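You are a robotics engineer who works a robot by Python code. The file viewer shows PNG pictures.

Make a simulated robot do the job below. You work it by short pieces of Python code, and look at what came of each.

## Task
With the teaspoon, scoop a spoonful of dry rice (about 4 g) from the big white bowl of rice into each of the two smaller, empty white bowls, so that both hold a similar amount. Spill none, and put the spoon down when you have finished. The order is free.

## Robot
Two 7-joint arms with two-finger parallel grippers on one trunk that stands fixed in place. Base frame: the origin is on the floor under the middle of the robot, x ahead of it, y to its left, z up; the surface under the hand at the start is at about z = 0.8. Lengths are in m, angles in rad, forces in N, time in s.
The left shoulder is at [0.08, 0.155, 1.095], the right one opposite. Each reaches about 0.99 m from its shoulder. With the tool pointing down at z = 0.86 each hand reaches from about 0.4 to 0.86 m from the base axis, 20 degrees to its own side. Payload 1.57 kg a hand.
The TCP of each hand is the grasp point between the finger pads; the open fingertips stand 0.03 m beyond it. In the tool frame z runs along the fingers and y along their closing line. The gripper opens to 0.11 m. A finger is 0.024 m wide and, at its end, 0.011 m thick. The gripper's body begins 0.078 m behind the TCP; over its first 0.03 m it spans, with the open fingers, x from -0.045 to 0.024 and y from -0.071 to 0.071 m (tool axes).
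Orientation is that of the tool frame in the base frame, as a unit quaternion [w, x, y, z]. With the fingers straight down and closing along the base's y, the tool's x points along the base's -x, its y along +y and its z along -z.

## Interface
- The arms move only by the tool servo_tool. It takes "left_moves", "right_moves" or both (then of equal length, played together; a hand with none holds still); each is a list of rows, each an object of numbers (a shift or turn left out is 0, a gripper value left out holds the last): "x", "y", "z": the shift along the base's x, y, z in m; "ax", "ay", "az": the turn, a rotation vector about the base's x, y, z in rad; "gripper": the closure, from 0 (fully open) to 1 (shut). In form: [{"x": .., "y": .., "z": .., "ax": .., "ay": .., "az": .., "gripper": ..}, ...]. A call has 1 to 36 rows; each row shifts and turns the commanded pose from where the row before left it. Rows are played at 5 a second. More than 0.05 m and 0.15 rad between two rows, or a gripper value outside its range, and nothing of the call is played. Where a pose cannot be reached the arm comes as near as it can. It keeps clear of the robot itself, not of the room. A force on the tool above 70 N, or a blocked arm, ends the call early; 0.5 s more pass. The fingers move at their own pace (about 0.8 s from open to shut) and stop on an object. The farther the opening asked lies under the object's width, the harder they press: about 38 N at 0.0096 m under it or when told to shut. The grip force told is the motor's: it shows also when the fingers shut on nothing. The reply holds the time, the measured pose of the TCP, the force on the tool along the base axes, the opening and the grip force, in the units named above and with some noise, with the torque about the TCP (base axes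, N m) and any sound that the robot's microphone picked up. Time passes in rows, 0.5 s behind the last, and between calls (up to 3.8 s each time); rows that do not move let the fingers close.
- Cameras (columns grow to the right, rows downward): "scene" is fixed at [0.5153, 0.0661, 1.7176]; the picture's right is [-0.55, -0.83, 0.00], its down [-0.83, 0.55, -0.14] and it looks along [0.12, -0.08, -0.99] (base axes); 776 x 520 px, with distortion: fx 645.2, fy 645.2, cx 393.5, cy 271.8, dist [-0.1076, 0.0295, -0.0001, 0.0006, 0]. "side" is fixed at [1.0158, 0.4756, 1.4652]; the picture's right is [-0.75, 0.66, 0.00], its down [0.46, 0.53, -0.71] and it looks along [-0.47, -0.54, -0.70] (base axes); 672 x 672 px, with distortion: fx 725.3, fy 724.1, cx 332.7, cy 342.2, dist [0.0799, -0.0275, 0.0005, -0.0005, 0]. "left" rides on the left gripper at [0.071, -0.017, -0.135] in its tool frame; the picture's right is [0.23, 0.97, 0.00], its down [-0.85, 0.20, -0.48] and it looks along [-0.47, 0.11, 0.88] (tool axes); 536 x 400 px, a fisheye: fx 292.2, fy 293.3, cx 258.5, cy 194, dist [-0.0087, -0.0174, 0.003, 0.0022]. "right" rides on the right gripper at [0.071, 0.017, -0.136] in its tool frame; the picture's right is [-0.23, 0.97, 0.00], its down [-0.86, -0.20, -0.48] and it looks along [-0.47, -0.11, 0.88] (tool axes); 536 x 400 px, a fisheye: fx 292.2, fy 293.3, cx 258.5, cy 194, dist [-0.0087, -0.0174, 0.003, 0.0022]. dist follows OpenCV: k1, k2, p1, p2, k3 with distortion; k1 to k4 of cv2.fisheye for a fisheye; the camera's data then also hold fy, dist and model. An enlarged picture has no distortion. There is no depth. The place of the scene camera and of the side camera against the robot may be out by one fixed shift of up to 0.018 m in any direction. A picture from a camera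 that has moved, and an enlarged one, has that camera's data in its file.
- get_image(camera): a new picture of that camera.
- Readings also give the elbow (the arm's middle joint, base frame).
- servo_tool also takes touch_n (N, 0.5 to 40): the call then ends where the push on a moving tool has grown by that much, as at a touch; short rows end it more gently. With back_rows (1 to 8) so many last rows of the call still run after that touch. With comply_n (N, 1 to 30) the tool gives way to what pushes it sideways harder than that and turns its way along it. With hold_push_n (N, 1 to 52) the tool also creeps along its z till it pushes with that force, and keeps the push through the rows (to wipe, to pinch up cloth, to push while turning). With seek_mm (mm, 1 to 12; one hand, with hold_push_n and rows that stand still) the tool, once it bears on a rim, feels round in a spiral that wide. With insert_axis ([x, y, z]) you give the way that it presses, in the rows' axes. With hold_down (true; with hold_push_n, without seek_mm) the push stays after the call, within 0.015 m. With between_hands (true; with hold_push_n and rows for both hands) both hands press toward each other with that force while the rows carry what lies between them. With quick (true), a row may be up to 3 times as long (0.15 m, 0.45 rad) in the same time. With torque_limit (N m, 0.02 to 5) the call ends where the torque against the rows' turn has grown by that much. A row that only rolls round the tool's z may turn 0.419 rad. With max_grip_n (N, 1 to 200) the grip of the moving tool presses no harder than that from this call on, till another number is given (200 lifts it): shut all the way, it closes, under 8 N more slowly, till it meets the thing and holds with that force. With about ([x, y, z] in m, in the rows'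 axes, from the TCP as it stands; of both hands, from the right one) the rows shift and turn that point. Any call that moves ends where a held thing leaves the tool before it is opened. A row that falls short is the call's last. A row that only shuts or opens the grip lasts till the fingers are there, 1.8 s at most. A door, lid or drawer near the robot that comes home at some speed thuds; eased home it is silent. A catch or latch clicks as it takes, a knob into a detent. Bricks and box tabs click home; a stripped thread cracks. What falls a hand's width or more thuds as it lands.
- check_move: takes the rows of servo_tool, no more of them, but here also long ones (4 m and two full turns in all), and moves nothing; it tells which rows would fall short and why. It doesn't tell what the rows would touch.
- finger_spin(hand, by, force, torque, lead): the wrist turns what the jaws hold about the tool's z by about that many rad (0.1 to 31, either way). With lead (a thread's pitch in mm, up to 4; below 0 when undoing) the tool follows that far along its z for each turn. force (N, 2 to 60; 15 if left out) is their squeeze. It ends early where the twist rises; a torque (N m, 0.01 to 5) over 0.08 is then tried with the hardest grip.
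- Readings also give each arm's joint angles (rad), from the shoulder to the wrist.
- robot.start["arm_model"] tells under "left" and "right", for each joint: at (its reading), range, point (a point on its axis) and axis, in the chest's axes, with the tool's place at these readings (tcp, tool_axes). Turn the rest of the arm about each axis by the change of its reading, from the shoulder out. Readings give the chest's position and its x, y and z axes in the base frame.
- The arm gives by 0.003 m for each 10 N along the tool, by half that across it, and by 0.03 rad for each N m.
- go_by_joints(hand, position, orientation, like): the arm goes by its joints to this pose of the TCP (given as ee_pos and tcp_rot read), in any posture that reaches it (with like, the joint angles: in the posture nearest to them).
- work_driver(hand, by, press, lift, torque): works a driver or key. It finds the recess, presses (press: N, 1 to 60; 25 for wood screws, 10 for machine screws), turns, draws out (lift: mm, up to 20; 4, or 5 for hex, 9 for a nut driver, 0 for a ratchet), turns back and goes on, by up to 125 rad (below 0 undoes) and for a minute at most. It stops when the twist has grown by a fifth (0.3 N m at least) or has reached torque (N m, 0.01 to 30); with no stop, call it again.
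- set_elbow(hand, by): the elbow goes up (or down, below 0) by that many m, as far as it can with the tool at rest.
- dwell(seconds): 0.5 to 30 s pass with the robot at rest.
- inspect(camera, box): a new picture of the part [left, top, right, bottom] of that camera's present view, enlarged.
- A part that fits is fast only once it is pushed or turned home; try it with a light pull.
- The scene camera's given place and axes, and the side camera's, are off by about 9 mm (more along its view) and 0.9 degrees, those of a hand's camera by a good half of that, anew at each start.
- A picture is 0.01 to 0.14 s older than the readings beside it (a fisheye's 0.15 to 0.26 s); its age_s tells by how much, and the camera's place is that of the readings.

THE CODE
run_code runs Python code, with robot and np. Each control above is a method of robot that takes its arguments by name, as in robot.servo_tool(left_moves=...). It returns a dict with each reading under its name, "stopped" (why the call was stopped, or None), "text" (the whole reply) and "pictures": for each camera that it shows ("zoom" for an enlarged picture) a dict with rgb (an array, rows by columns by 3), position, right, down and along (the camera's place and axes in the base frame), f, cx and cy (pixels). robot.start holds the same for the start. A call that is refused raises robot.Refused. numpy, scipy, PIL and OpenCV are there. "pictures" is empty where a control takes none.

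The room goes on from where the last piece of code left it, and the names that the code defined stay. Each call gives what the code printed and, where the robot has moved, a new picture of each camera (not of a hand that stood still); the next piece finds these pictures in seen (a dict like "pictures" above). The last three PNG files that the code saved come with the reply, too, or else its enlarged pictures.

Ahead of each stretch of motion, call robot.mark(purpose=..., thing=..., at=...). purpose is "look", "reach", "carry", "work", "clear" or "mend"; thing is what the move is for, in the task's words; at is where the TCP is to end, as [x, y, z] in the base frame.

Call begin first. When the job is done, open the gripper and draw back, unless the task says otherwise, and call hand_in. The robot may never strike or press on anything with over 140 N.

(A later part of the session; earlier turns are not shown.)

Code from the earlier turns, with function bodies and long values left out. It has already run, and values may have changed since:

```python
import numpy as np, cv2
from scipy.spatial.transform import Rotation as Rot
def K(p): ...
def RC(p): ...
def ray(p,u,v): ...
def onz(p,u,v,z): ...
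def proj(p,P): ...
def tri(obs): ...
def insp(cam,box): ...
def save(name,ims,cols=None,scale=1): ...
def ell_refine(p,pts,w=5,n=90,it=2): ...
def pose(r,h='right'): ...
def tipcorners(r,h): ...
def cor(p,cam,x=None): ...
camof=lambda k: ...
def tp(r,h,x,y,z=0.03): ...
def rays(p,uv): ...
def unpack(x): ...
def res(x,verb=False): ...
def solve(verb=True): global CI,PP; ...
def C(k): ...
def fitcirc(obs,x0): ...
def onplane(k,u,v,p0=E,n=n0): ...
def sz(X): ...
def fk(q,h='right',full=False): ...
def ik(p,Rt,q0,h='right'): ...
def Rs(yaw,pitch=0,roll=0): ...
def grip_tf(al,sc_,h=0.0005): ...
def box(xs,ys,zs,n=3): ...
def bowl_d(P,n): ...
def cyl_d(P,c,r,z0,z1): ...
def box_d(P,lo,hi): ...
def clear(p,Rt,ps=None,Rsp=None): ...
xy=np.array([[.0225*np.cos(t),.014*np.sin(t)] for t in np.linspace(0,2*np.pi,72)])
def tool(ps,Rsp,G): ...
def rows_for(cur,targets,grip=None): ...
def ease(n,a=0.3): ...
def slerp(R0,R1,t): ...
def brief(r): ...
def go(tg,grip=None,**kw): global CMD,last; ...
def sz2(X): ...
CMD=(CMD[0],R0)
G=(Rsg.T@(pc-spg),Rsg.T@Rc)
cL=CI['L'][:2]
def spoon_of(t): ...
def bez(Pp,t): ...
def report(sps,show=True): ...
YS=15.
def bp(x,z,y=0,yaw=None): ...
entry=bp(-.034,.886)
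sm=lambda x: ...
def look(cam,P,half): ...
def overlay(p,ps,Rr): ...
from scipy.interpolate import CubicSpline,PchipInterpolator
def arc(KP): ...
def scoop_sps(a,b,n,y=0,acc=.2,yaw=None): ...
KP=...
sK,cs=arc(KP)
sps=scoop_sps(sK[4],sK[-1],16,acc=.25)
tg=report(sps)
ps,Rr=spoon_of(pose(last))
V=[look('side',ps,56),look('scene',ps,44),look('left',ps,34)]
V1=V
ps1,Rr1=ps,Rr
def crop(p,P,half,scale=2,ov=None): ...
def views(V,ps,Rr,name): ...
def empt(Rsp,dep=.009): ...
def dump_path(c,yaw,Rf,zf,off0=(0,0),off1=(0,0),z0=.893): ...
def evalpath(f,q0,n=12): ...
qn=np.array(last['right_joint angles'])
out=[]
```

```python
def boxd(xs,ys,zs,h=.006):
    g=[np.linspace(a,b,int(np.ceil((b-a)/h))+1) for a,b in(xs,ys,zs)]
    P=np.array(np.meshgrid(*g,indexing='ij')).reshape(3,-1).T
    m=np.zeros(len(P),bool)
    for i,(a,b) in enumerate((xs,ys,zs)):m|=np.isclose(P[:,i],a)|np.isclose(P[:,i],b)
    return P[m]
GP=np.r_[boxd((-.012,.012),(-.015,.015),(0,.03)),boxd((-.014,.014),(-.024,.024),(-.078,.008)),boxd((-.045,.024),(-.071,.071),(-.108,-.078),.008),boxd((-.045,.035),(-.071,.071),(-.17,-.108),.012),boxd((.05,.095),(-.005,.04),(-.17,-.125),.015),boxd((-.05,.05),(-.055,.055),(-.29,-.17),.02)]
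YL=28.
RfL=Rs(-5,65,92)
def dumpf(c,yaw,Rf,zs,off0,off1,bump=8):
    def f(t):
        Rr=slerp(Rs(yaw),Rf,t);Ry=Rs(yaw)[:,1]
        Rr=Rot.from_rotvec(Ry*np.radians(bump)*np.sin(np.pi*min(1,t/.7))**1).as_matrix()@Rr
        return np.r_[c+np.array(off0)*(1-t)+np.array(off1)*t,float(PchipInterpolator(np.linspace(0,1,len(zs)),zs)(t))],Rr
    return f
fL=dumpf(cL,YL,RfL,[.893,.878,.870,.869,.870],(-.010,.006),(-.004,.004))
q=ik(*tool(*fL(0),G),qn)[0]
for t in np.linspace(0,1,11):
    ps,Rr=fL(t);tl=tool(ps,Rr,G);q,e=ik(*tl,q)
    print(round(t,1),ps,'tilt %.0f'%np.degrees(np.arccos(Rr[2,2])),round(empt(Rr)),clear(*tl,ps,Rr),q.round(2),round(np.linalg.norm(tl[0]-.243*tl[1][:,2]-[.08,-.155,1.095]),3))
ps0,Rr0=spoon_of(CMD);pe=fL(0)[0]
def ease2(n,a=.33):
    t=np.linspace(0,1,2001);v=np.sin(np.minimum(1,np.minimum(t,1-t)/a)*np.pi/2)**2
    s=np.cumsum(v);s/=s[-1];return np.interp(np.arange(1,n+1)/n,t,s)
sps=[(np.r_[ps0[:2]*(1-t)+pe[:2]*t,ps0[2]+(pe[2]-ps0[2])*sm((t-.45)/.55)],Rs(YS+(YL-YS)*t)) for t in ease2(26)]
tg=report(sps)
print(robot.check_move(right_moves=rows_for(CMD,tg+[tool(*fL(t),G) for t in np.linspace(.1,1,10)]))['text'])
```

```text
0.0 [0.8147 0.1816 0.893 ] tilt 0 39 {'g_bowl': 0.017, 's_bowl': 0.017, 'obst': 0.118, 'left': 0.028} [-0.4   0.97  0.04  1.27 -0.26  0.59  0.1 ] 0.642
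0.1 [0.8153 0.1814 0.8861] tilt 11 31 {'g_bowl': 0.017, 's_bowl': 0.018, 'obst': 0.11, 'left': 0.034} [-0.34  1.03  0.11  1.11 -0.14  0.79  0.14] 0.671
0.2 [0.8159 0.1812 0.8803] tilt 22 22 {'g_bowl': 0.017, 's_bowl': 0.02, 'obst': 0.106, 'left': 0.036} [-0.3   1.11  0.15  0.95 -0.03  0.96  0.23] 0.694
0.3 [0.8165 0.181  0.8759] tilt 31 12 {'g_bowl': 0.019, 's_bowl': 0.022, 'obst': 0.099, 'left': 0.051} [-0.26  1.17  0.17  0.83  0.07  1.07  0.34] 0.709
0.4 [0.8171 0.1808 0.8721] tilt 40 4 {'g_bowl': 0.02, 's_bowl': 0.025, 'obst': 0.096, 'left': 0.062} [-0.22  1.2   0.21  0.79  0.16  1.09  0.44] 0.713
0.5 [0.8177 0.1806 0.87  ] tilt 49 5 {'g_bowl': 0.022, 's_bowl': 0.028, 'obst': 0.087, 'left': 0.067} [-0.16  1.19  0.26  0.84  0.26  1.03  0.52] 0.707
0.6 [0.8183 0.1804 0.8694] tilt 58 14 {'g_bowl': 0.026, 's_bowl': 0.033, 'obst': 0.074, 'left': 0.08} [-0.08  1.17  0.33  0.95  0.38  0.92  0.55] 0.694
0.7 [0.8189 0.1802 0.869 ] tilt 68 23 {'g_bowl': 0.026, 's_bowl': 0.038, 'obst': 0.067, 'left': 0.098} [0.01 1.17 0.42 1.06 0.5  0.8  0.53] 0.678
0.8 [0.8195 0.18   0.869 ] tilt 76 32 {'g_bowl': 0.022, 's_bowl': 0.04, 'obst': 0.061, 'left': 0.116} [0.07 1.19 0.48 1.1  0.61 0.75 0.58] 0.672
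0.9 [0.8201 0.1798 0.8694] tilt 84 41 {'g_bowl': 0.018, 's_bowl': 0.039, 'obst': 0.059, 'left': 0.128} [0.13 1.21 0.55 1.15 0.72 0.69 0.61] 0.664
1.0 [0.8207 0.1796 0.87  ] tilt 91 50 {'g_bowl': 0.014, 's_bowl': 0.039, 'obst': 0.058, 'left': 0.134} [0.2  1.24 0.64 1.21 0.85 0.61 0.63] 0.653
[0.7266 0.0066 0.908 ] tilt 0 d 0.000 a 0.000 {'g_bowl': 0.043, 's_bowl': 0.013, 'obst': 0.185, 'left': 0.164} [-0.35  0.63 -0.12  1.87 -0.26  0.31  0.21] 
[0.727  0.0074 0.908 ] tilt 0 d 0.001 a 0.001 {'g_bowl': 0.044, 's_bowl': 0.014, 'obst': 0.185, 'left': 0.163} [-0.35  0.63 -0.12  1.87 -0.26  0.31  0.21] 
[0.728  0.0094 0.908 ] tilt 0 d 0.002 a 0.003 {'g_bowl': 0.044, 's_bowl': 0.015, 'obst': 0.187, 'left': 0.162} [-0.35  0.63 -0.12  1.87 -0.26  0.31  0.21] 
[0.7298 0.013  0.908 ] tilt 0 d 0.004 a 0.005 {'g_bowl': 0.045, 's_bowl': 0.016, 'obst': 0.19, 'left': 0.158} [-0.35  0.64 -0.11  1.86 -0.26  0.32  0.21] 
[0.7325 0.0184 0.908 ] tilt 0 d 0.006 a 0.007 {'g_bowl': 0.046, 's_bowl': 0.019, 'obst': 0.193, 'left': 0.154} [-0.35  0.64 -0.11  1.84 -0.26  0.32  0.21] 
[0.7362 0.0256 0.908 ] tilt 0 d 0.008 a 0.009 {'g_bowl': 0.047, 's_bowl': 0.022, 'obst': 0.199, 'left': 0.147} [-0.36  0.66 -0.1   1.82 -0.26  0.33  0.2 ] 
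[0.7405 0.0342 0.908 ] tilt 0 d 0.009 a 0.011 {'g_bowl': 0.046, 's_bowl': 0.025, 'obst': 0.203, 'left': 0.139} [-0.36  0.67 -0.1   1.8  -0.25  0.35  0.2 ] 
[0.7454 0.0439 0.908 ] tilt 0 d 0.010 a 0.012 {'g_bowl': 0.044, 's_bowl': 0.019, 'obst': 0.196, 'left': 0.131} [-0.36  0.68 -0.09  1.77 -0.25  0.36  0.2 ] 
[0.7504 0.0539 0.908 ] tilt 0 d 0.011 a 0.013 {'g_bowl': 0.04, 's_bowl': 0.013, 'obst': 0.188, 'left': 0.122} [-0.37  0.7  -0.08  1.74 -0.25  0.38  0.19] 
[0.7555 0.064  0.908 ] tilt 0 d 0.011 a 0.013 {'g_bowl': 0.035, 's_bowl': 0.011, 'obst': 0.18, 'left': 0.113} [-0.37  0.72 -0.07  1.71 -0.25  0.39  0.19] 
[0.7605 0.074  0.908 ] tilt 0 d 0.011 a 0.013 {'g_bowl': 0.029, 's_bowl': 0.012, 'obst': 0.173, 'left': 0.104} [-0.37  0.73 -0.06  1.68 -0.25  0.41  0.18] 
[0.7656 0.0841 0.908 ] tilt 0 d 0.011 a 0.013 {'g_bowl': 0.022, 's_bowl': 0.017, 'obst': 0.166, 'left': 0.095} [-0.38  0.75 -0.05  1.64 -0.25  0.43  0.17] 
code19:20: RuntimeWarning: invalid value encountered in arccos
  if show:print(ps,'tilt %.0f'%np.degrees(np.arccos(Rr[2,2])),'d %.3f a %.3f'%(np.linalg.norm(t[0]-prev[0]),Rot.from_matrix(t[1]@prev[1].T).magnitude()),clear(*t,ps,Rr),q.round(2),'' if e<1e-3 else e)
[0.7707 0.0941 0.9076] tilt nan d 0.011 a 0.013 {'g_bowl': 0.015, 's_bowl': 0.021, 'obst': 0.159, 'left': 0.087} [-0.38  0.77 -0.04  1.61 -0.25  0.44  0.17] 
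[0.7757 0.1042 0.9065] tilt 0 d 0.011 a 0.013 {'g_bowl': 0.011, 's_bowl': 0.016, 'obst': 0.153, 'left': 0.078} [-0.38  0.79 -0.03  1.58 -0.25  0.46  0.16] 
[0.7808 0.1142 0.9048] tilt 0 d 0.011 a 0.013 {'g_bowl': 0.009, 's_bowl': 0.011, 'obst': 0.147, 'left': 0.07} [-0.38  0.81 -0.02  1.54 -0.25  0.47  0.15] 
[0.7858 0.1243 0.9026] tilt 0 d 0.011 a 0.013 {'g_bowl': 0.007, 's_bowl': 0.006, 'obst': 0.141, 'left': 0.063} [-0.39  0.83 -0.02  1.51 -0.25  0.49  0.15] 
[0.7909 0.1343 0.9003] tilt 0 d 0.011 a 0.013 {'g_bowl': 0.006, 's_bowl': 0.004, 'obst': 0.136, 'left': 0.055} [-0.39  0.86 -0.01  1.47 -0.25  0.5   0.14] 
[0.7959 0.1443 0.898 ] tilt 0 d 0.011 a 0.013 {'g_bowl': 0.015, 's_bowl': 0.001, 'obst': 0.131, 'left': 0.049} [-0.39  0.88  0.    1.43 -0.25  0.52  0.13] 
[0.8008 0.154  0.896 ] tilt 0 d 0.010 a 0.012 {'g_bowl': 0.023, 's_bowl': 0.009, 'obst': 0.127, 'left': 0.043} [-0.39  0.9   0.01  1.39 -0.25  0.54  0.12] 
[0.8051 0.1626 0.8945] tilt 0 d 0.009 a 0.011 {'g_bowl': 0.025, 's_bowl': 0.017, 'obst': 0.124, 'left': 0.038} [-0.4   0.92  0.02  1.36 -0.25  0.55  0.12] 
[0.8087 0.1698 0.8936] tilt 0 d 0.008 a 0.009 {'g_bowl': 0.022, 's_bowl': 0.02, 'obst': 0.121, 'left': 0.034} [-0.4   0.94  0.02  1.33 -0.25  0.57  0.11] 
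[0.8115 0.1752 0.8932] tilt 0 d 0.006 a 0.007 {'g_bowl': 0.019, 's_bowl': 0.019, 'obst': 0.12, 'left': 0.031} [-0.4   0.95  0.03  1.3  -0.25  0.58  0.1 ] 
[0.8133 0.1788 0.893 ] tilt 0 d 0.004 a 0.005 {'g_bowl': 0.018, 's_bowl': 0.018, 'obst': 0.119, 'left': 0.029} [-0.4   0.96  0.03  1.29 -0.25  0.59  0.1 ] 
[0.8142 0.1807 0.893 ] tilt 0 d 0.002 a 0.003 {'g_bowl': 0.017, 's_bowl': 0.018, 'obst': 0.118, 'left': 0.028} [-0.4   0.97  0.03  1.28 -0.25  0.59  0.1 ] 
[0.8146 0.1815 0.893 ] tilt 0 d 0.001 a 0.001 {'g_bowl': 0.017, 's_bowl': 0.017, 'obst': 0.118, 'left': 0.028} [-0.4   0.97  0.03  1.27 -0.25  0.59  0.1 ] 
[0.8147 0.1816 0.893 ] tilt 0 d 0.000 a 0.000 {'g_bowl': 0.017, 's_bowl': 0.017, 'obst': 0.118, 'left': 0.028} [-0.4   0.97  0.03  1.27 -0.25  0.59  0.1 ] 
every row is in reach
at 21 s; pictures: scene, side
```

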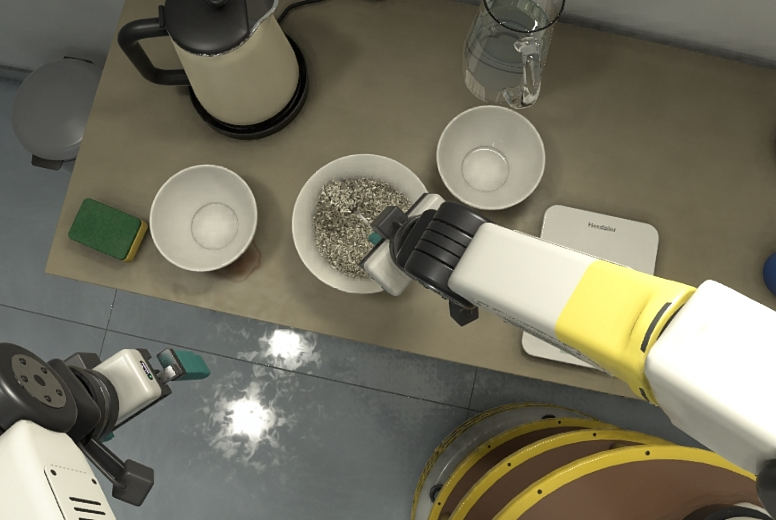

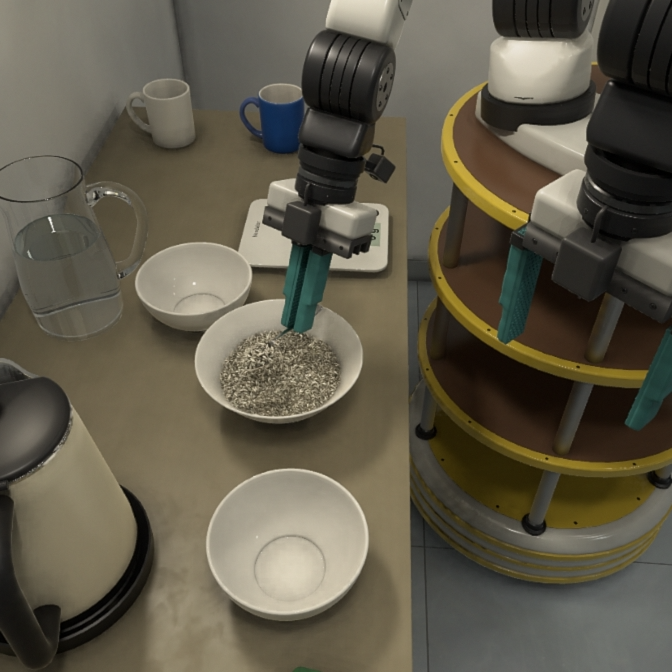

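```python
YL=31.
fL=dumpf(cL,YL,RfL,[.903,.881,.871,.870,.872],(-.008,.003),(-.003,.005))
q=ik(*tool(*fL(0),G),qn)[0]
for t in np.linspace(0,1,11):
    ps,Rr=fL(t);tl=tool(ps,Rr,G);q,e=ik(*tl,q)
    print(round(t,1),ps,round(empt(Rr)),clear(*tl,ps,Rr),q.round(2),round(np.linalg.norm(tl[0]-.243*tl[1][:,2]-[.08,-.155,1.095]),3))
pe=fL(0)[0]
sps=[(np.r_[ps0[:2]*(1-t)+pe[:2]*t,ps0[2]+(pe[2]-ps0[2])*sm((t-.8)/.2)],Rs(YS+(YL-YS)*t)) for t in ease2(26)]
tg=report(sps,False)
cl=[clear(*t,*s) for t,s in zip(tg,sps)];mn={k:min(c[k] for c in cl) for k in cl[0]};print(mn)
assert min(mn.values())>=.009
robot.mark(purpose='carry',thing='spoonful of rice to the left small bowl',at=tg[-1][0].tolist())
r=go(tg)
ps,Rr=spoon_of(pose(last))
V2=[look('side',ps,60),look('scene',ps,50),look('left',ps,40)];ps2,Rr2=ps,Rr
views(V2,ps,Rr,'v2.png')
```

```text
0.0 [0.8167 0.1786 0.903 ] 39 {'g_bowl': 0.026, 's_bowl': 0.027, 'obst': 0.11, 'left': 0.036} [-0.36  0.96  0.08  1.26 -0.27  0.62  0.03] 0.644
0.1 [0.8172 0.1788 0.8925] 31 {'g_bowl': 0.022, 's_bowl': 0.024, 'obst': 0.102, 'left': 0.042} [-0.31  1.03  0.14  1.1  -0.15  0.81  0.09] 0.673
0.2 [0.8177 0.179  0.8842] 22 {'g_bowl': 0.02, 's_bowl': 0.023, 'obst': 0.099, 'left': 0.043} [-0.28  1.11  0.17  0.93 -0.04  0.98  0.18] 0.696
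0.3 [0.8182 0.1792 0.8783] 13 {'g_bowl': 0.02, 's_bowl': 0.025, 'obst': 0.093, 'left': 0.056} [-0.25  1.17  0.2   0.81  0.05  1.08  0.3 ] 0.711
0.4 [0.8187 0.1794 0.8735] 4 {'g_bowl': 0.021, 's_bowl': 0.026, 'obst': 0.092, 'left': 0.07} [-0.21  1.2   0.23  0.77  0.15  1.1   0.41] 0.715
0.5 [0.8192 0.1796 0.871 ] 5 {'g_bowl': 0.023, 's_bowl': 0.029, 'obst': 0.085, 'left': 0.073} [-0.15  1.2   0.28  0.83  0.25  1.04  0.49] 0.709
0.6 [0.8197 0.1798 0.8704] 14 {'g_bowl': 0.027, 's_bowl': 0.034, 'obst': 0.072, 'left': 0.084} [-0.07  1.18  0.34  0.93  0.36  0.93  0.53] 0.696
0.7 [0.8202 0.18   0.87  ] 23 {'g_bowl': 0.025, 's_bowl': 0.039, 'obst': 0.065, 'left': 0.101} [0.02 1.18 0.44 1.05 0.49 0.81 0.52] 0.68
0.8 [0.8207 0.1802 0.8701] 33 {'g_bowl': 0.022, 's_bowl': 0.041, 'obst': 0.059, 'left': 0.118} [0.08 1.2  0.49 1.09 0.6  0.76 0.58] 0.674
0.9 [0.8212 0.1804 0.8708] 42 {'g_bowl': 0.019, 's_bowl': 0.04, 'obst': 0.057, 'left': 0.128} [0.14 1.22 0.56 1.14 0.71 0.69 0.62] 0.665
1.0 [0.8217 0.1806 0.872 ] 50 {'g_bowl': 0.016, 's_bowl': 0.041, 'obst': 0.058, 'left': 0.132} [0.2  1.24 0.64 1.21 0.83 0.61 0.64] 0.654
{'g_bowl': 0.012, 's_bowl': 0.011, 'obst': 0.11, 'left': 0.036}
err [-1.2569 -0.0683 -0.9316] [-0.0904  0.101   0.1996]
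t 26.7 stopped None pos [0.7494, 0.1391, 0.9237] F [-0.8, -0.1, -0.5] T [-0.02, 0.0, 0.01] w 0.0064 g 28.7 q [-0.368, 0.949, 0.068, 1.276, -0.255, 0.611, 0.024]
at 27 s; pictures: scene, right, side, v2.png
```

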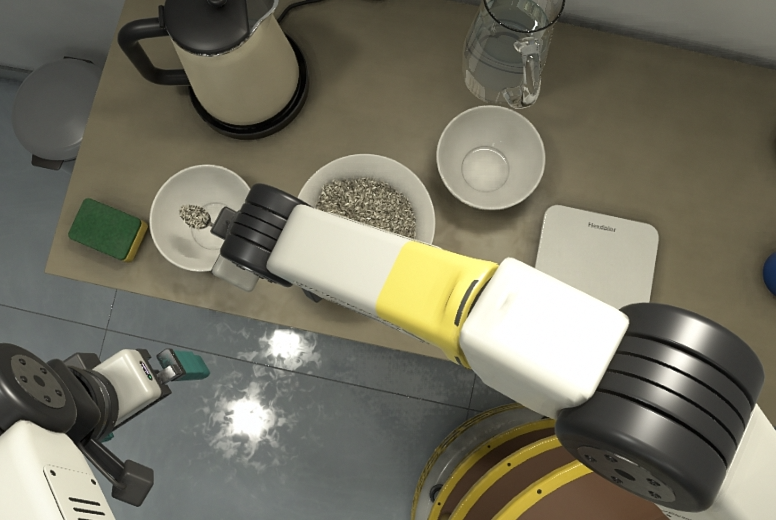

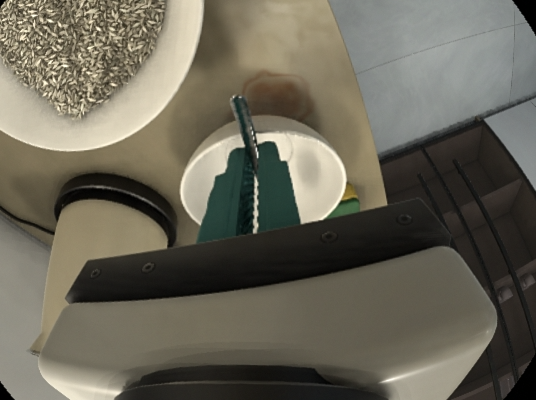

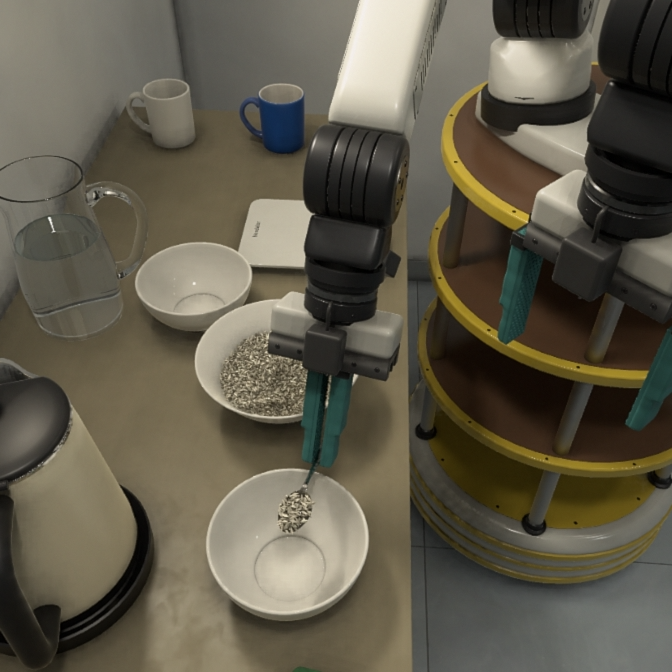

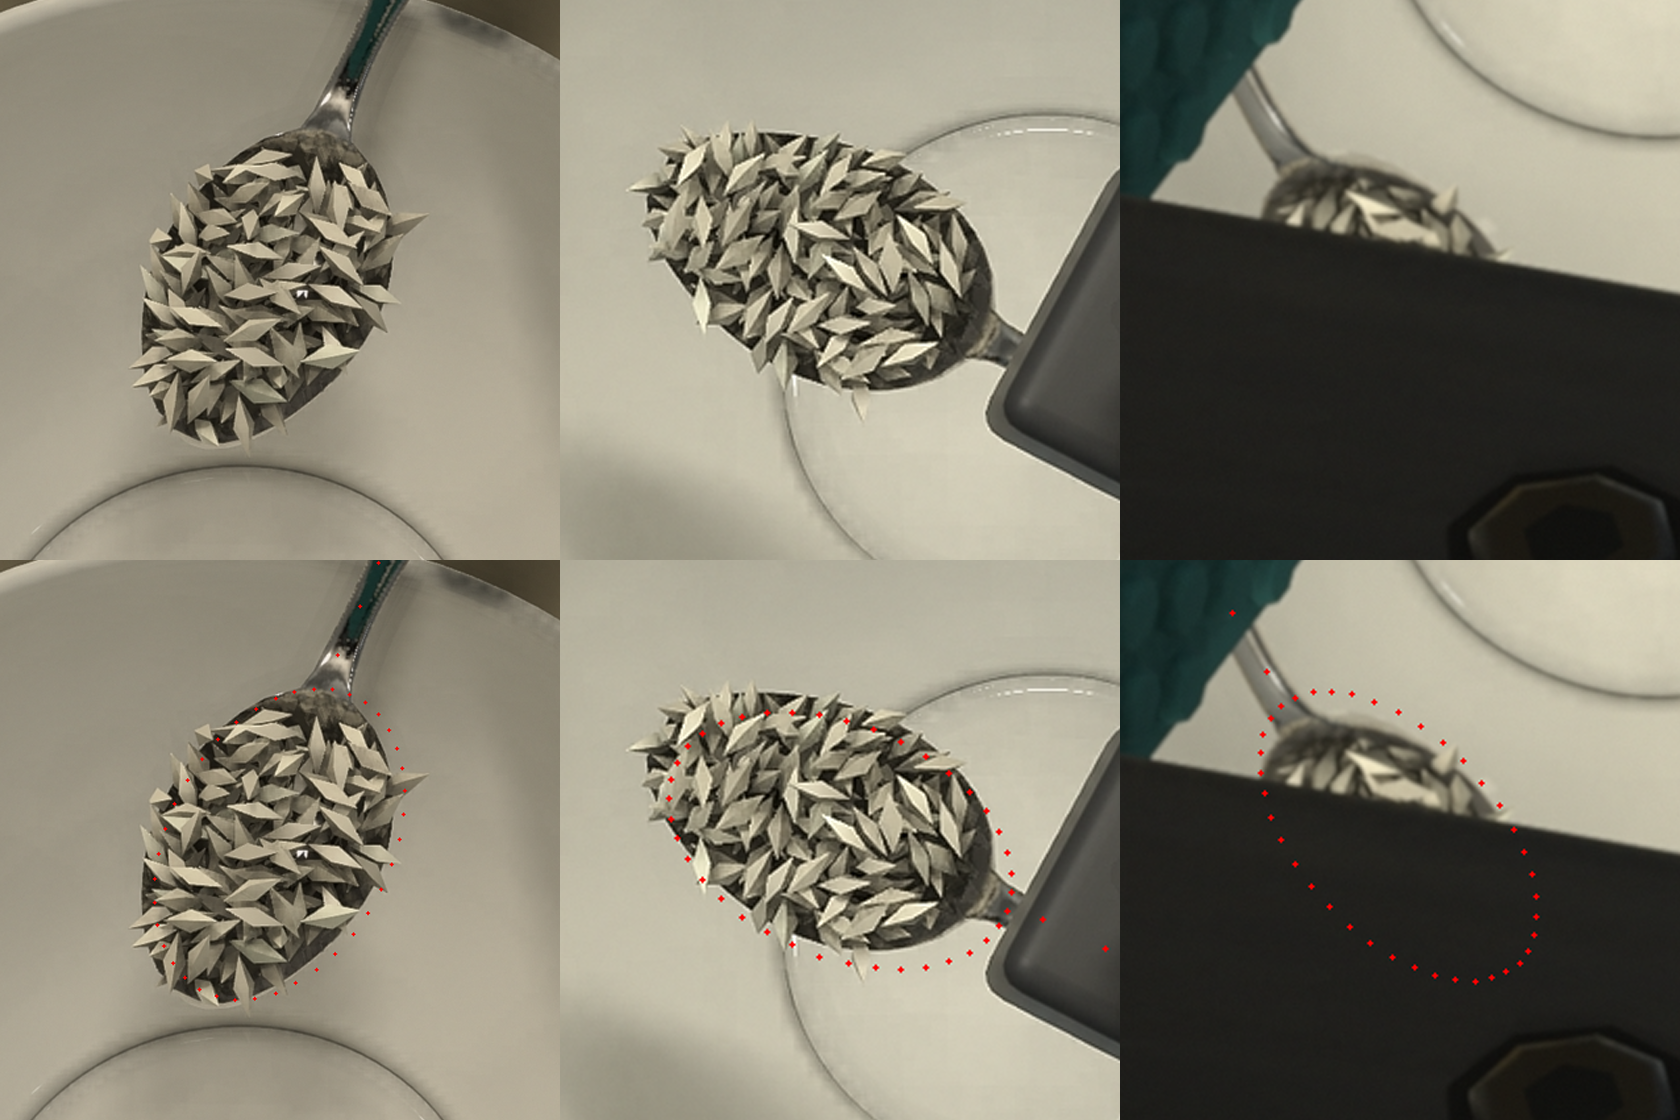

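```python
TD=.92
sps=[fL(t*TD) for t in ease(24,.2)]
tg=report(sps,False)
print(max(Rot.from_matrix(a[1]@b[1].T).magnitude() for a,b in zip(tg,tg[1:])))
robot.mark(purpose='work',thing='tip the rice into the left small bowl',at=tg[-1][0].tolist())
r=go(tg)
print([l for l in r['text'].split('\n') if 'sound' in l or 'heard' in l])
ps,Rr=spoon_of(pose(last))
V3=[look('side',np.r_[cL,.84],90),look('scene',np.r_[cL,.84],60),look('left',np.r_[cL,.84],50)]
save('v3.png',V3)
```

```text
0.11386424778956791
err [ 0.6162 -1.2254 -1.1982] [ 0.273  -0.0257 -0.0307]
t 31.9 stopped None pos [0.7822, 0.1634, 0.9373] F [-0.6, 0.2, -0.5] T [-0.04, 0.02, -0.03] w 0.0064 g 28.3 q [0.15, 1.215, 0.572, 1.173, 0.759, 0.67, 0.6]
[]
at 32 s; pictures: scene, right, side
```

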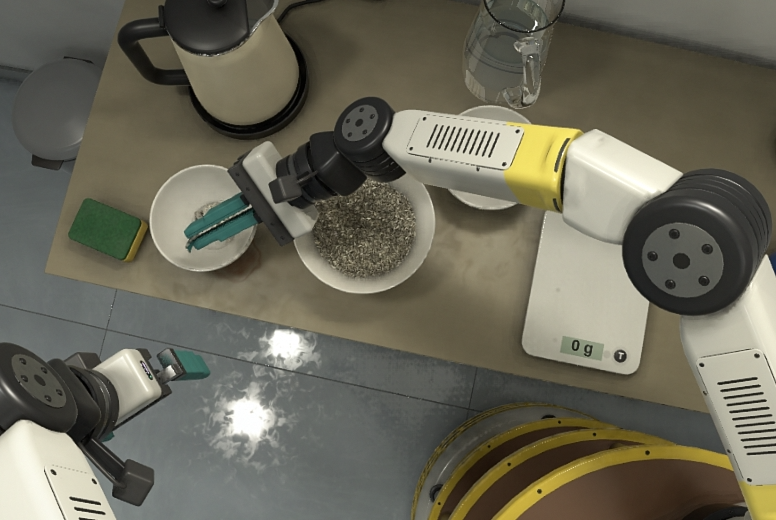

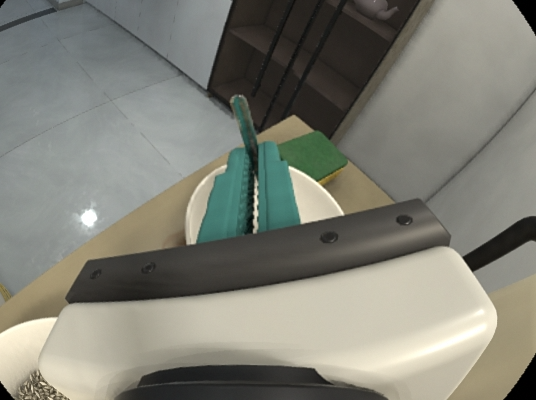

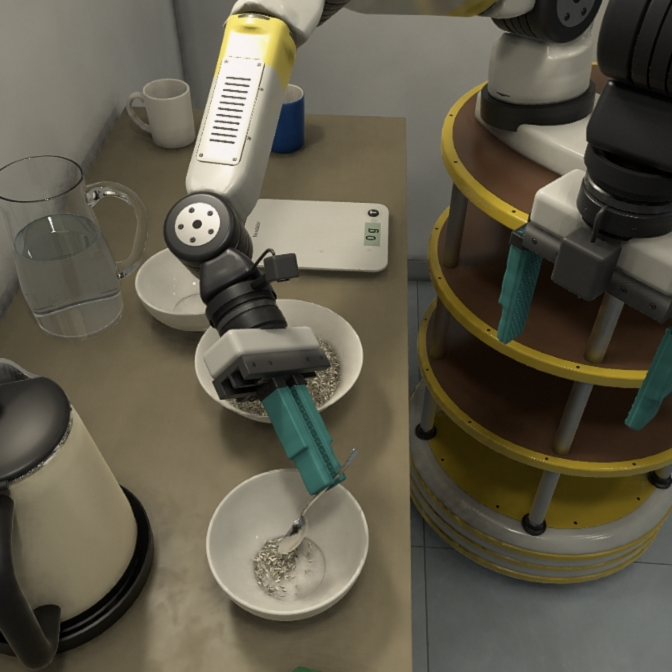

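View /workdir/runs/start0/v3.png

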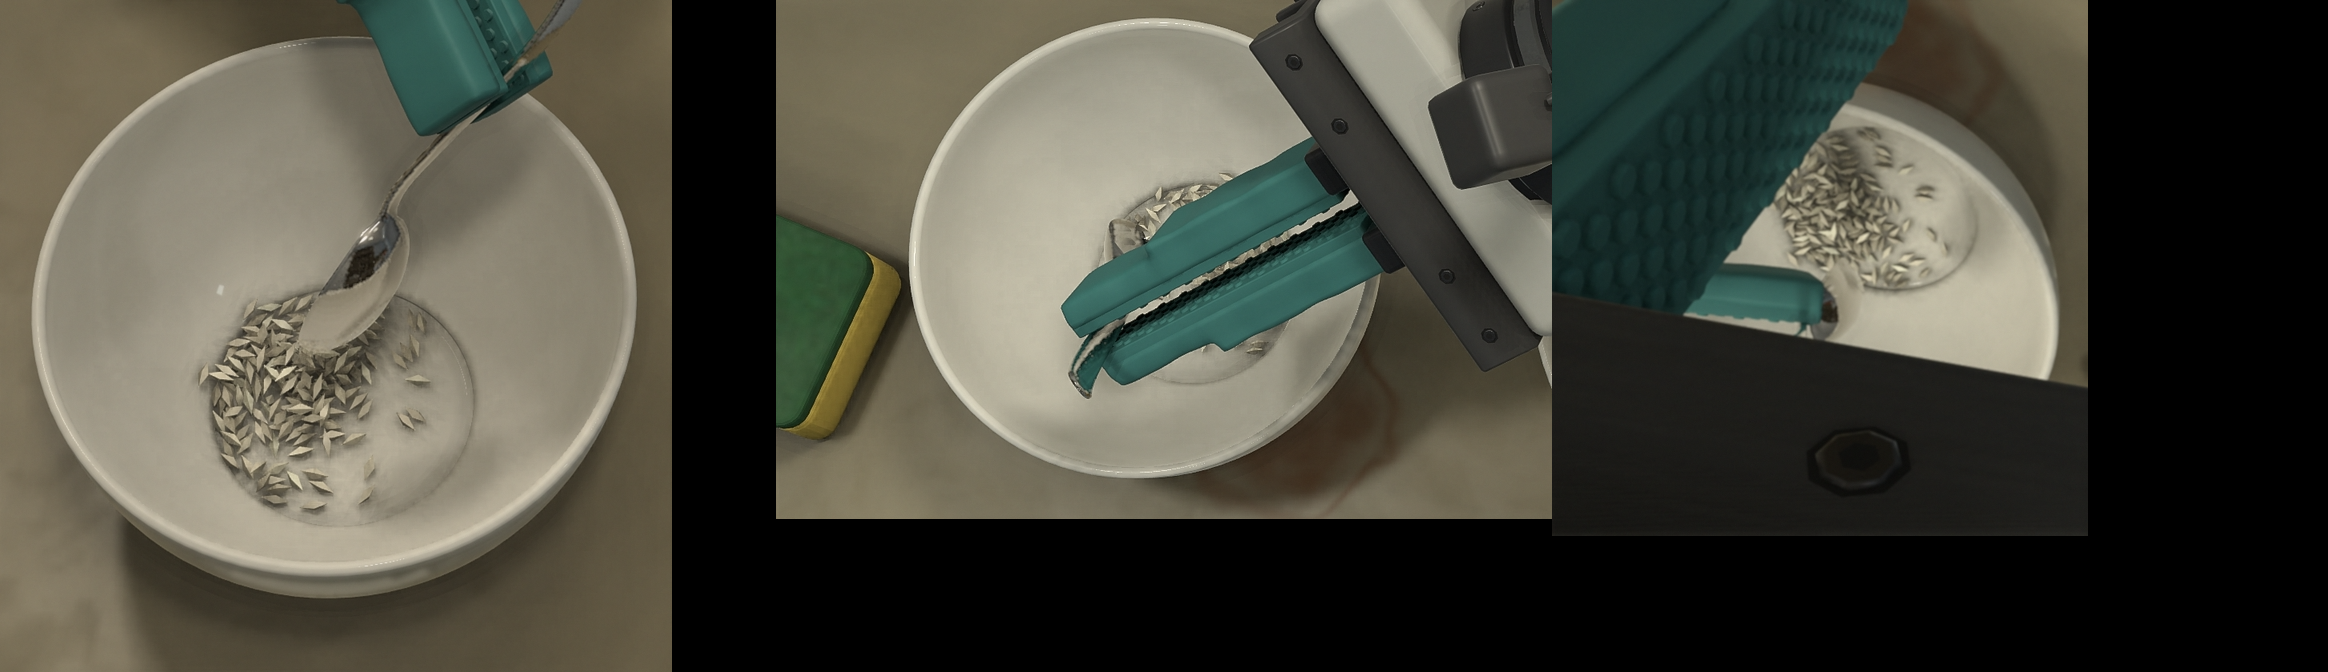

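```python
psA,RA=spoon_of(CMD);RB=Rs(YS,48)
sps=[(bez([psA,psA+[-.005,-.01,.10],bp(-.02,.975,.04),entry],t),slerp(RA,RB,sm(t*.94+.03) if False else t)) for t in ease(18,.25)]
tg=report(sps)
cl=[clear(*t,*s) for t,s in zip(tg,sps)];mn={k:min(c[k] for c in cl) for k in cl[0]};print(mn)
assert min(mn.values())>=.012
ck=robot.check_move(right_moves=rows_for(CMD,tg))['text'];print(ck);assert 'every row' in ck
robot.mark(purpose='carry',thing='teaspoon to the big bowl of rice',at=tg[-1][0].tolist())
r=go(tg)
ps,Rr=spoon_of(pose(last))
V4=[look('side',ps+[0,0,-.02],70),look('left',ps+[0,0,-.02],50)]
save('v4.png',[overlay(v,ps,Rr) for v in V4])
VL=[look('side',np.r_[cL,.812],56),look('scene',np.r_[cL,.812],44)]
save('v5.png',[crop(p,np.r_[cL,.812],.042*p['f']/((np.r_[cL,.812]-p['position'])@p['along']),420/(.042*p['f']/((np.r_[cL,.812]-p['position'])@p['along']))) for p in VL])
```

```text
[0.8211 0.1802 0.8735] tilt 85 d 0.003 a 0.015 {'g_bowl': 0.021, 's_bowl': 0.043, 'obst': 0.056, 'left': 0.131} [0.13 1.21 0.55 1.14 0.74 0.7  0.63] 
[0.8203 0.179  0.8806] tilt 84 d 0.007 a 0.044 {'g_bowl': 0.03, 's_bowl': 0.05, 'obst': 0.053, 'left': 0.127} [0.11 1.2  0.52 1.11 0.71 0.75 0.66] 
[0.8179 0.1762 0.8917] tilt 82 d 0.012 a 0.073 {'g_bowl': 0.044, 's_bowl': 0.053, 'obst': 0.048, 'left': 0.12} [0.08 1.19 0.48 1.05 0.66 0.84 0.71] 
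[0.8123 0.1703 0.9056] tilt 79 d 0.016 a 0.102 {'g_bowl': 0.064, 's_bowl': 0.054, 'obst': 0.043, 'left': 0.113} [0.05 1.18 0.44 0.97 0.59 0.97 0.75] 
[0.8025 0.1601 0.9202] tilt 75 d 0.020 a 0.127 {'g_bowl': 0.087, 's_bowl': 0.052, 'obst': 0.047, 'left': 0.104} [0.01 1.17 0.4  0.88 0.52 1.11 0.77] 
[0.7895 0.147  0.9322] tilt 71 d 0.022 a 0.131 {'g_bowl': 0.099, 's_bowl': 0.051, 'obst': 0.059, 'left': 0.097} [-0.01  1.17  0.37  0.8   0.45  1.26  0.77] 
[0.7744 0.1317 0.9411] tilt 67 d 0.023 a 0.131 {'g_bowl': 0.1, 's_bowl': 0.053, 'obst': 0.075, 'left': 0.093} [-0.03  1.16  0.35  0.74  0.39  1.38  0.75] 
[0.758  0.1148 0.9468] tilt 64 d 0.024 a 0.131 {'g_bowl': 0.099, 's_bowl': 0.058, 'obst': 0.09, 'left': 0.098} [-0.05  1.14  0.32  0.71  0.33  1.49  0.7 ] 
[0.7408 0.0968 0.9494] tilt 60 d 0.024 a 0.131 {'g_bowl': 0.1, 's_bowl': 0.049, 'obst': 0.106, 'left': 0.111} [-0.06  1.12  0.3   0.72  0.26  1.57  0.64] 
[0.7237 0.0783 0.9489] tilt 57 d 0.024 a 0.131 {'g_bowl': 0.102, 's_bowl': 0.046, 'obst': 0.121, 'left': 0.13} [-0.07  1.09  0.28  0.75  0.2   1.63  0.57] 
[0.7073 0.0598 0.9453] tilt 54 d 0.024 a 0.131 {'g_bowl': 0.103, 's_bowl': 0.049, 'obst': 0.134, 'left': 0.14} [-0.08  1.06  0.26  0.8   0.13  1.66  0.49] 
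[0.6924 0.0418 0.9385] tilt 52 d 0.023 a 0.131 {'g_bowl': 0.099, 's_bowl': 0.055, 'obst': 0.144, 'left': 0.146} [-0.1   1.03  0.24  0.86  0.05  1.67  0.41] 
[0.6797 0.025  0.9287] tilt 50 d 0.023 a 0.131 {'g_bowl': 0.089, 's_bowl': 0.062, 'obst': 0.15, 'left': 0.152} [-0.11  1.    0.22  0.93 -0.03  1.67  0.33] 
[0.6701 0.0103 0.9163] tilt 49 d 0.021 a 0.127 {'g_bowl': 0.075, 's_bowl': 0.058, 'obst': 0.154, 'left': 0.155} [-0.13  0.99  0.2   0.99 -0.11  1.65  0.26] 
[0.6648 0.     0.9042] tilt 48 d 0.016 a 0.102 {'g_bowl': 0.062, 's_bowl': 0.048, 'obst': 0.154, 'left': 0.155} [-0.15  0.98  0.19  1.03 -0.17  1.63  0.21] 
[ 0.6626 -0.0064  0.8945] tilt 48 d 0.012 a 0.073 {'g_bowl': 0.052, 's_bowl': 0.04, 'obst': 0.151, 'left': 0.153} [-0.17  0.99  0.18  1.06 -0.22  1.61  0.18] 
[ 0.6619 -0.0098  0.8882] tilt 48 d 0.007 a 0.043 {'g_bowl': 0.046, 's_bowl': 0.035, 'obst': 0.149, 'left': 0.15} [-0.18  0.99  0.17  1.07 -0.25  1.6   0.16] 
[ 0.6618 -0.0109  0.886 ] tilt 48 d 0.002 a 0.014 {'g_bowl': 0.044, 's_bowl': 0.034, 'obst': 0.148, 'left': 0.149} [-0.18  0.99  0.17  1.08 -0.26  1.6   0.15] 
{'g_bowl': 0.021, 's_bowl': 0.034, 'obst': 0.043, 'left': 0.093}
every row is in reach
err [ 0.4946 -0.1883 -0.5263] [ 0.1457  0.1513 -0.24  ]
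t 36.1 stopped None pos [0.6281, -0.02, 0.9571] F [-0.5, 0.4, -0.4] T [-0.01, 0.06, 0.01] w 0.0064 g 28.9 q [-0.164, 0.983, 0.201, 1.094, -0.278, 1.588, 0.169]
at 36 s; pictures: scene, right, side, v4.png, v5.png
```

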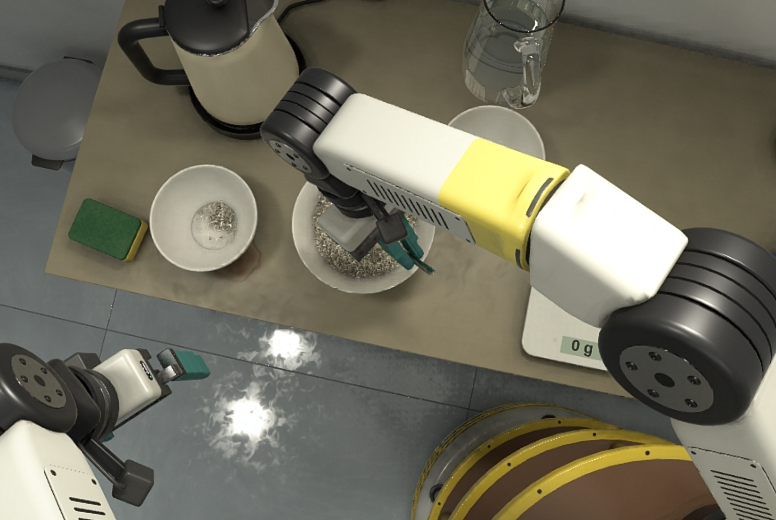

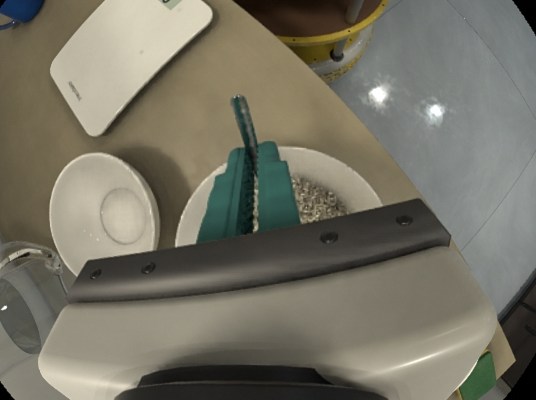

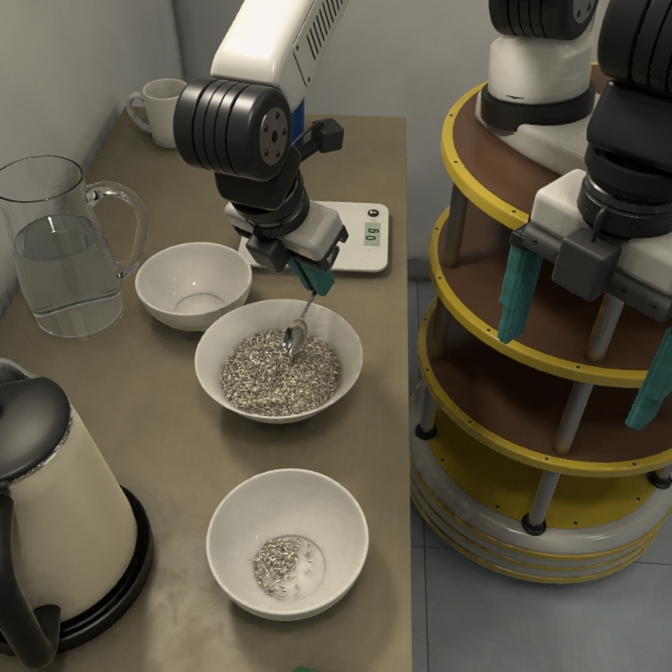

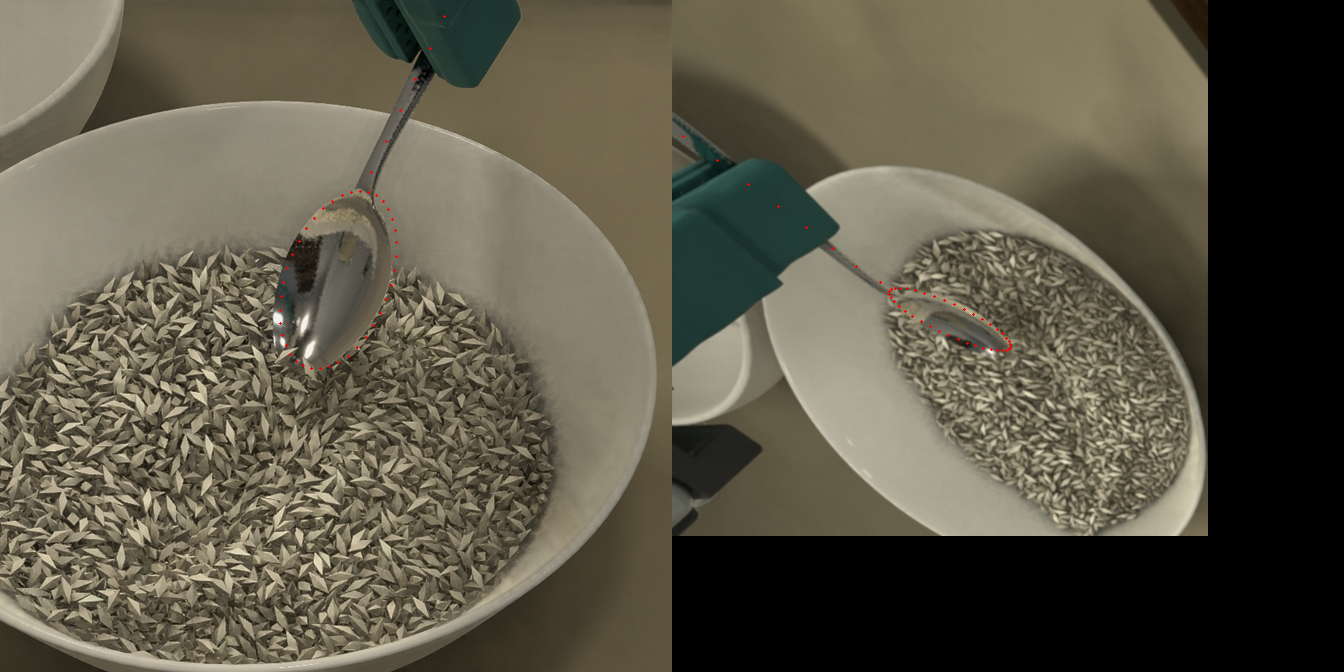

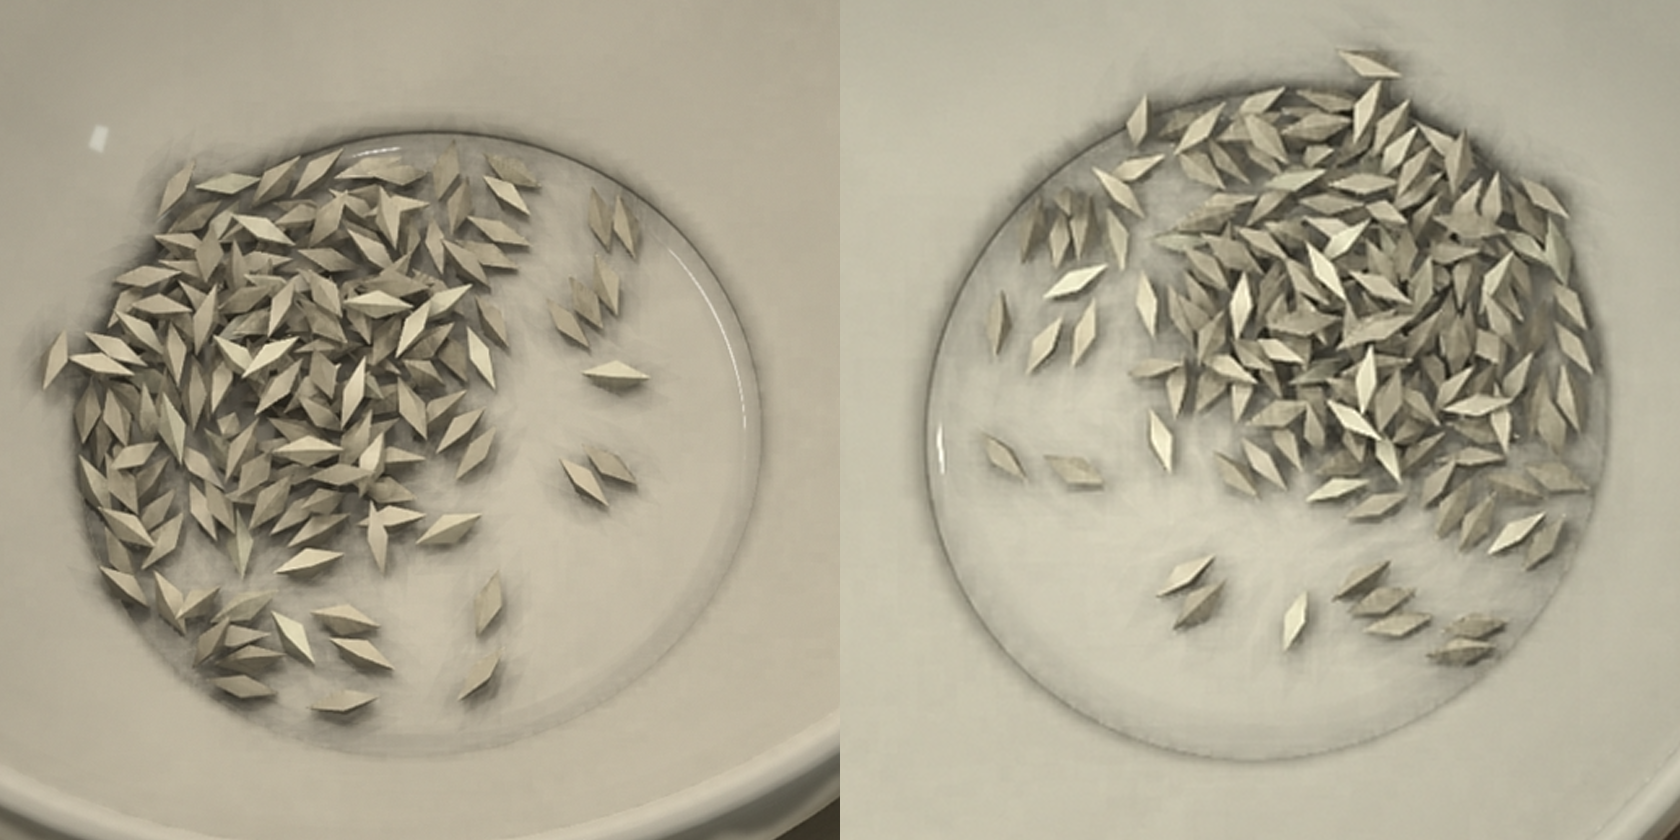

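```python
KP=np.array([[-.034,.886,48],[-.018,.863,48],[-.002,.848,44],[.013,.8435,36.5],[.023,.8465,29],[.031,.855,21.5],[.037,.868,14],[.040,.883,7],[.038,.897,2],[.033,.908,0]])
sK,cs=arc(KP)
sps=scoop_sps(0,sK[-1],32,acc=.16)
tg=report(sps,False)
cl=[clear(*t,*s) for t,s in zip(tg,sps)];mn={k:min(c[k] for c in cl) for k in cl[0]};print(mn)
assert min(mn.values())>=.007
robot.mark(purpose='work',thing='scoop rice from the big bowl',at=tg[-1][0].tolist())
r=go(tg)
ps,Rr=spoon_of(pose(last))
V6=[look('side',ps,56),look('scene',ps,44),look('left',ps,34)];ps6,Rr6=ps,Rr
def cmpv(A,B,name):
    ims=[]
    for V,ps in(A,B):
        for p in V:
            h=.034*p['f']/((ps-p['position'])@p['along']);ims.append(crop(p,ps,h,280/h))
    save(name,ims,cols=len(A[0]))
cmpv((V1,ps1),(V6,ps6),'v6.png')
```

```text
{'g_bowl': 0.025, 's_bowl': 0.008, 'obst': 0.119, 'left': 0.149}
err [0.2838 0.5173 0.2684] [-0.0804  0.3671  0.1292]
t 42.5 stopped None pos [0.6525, -0.0127, 0.9299] F [0.6, 0.4, -0.3] T [0.01, 0.03, 0.04] w 0.0064 g 28.6 q [-0.232, 0.62, 0.031, 1.878, -0.508, 0.34, 0.429]
at 43 s; pictures: scene, right, side, v6.png
```

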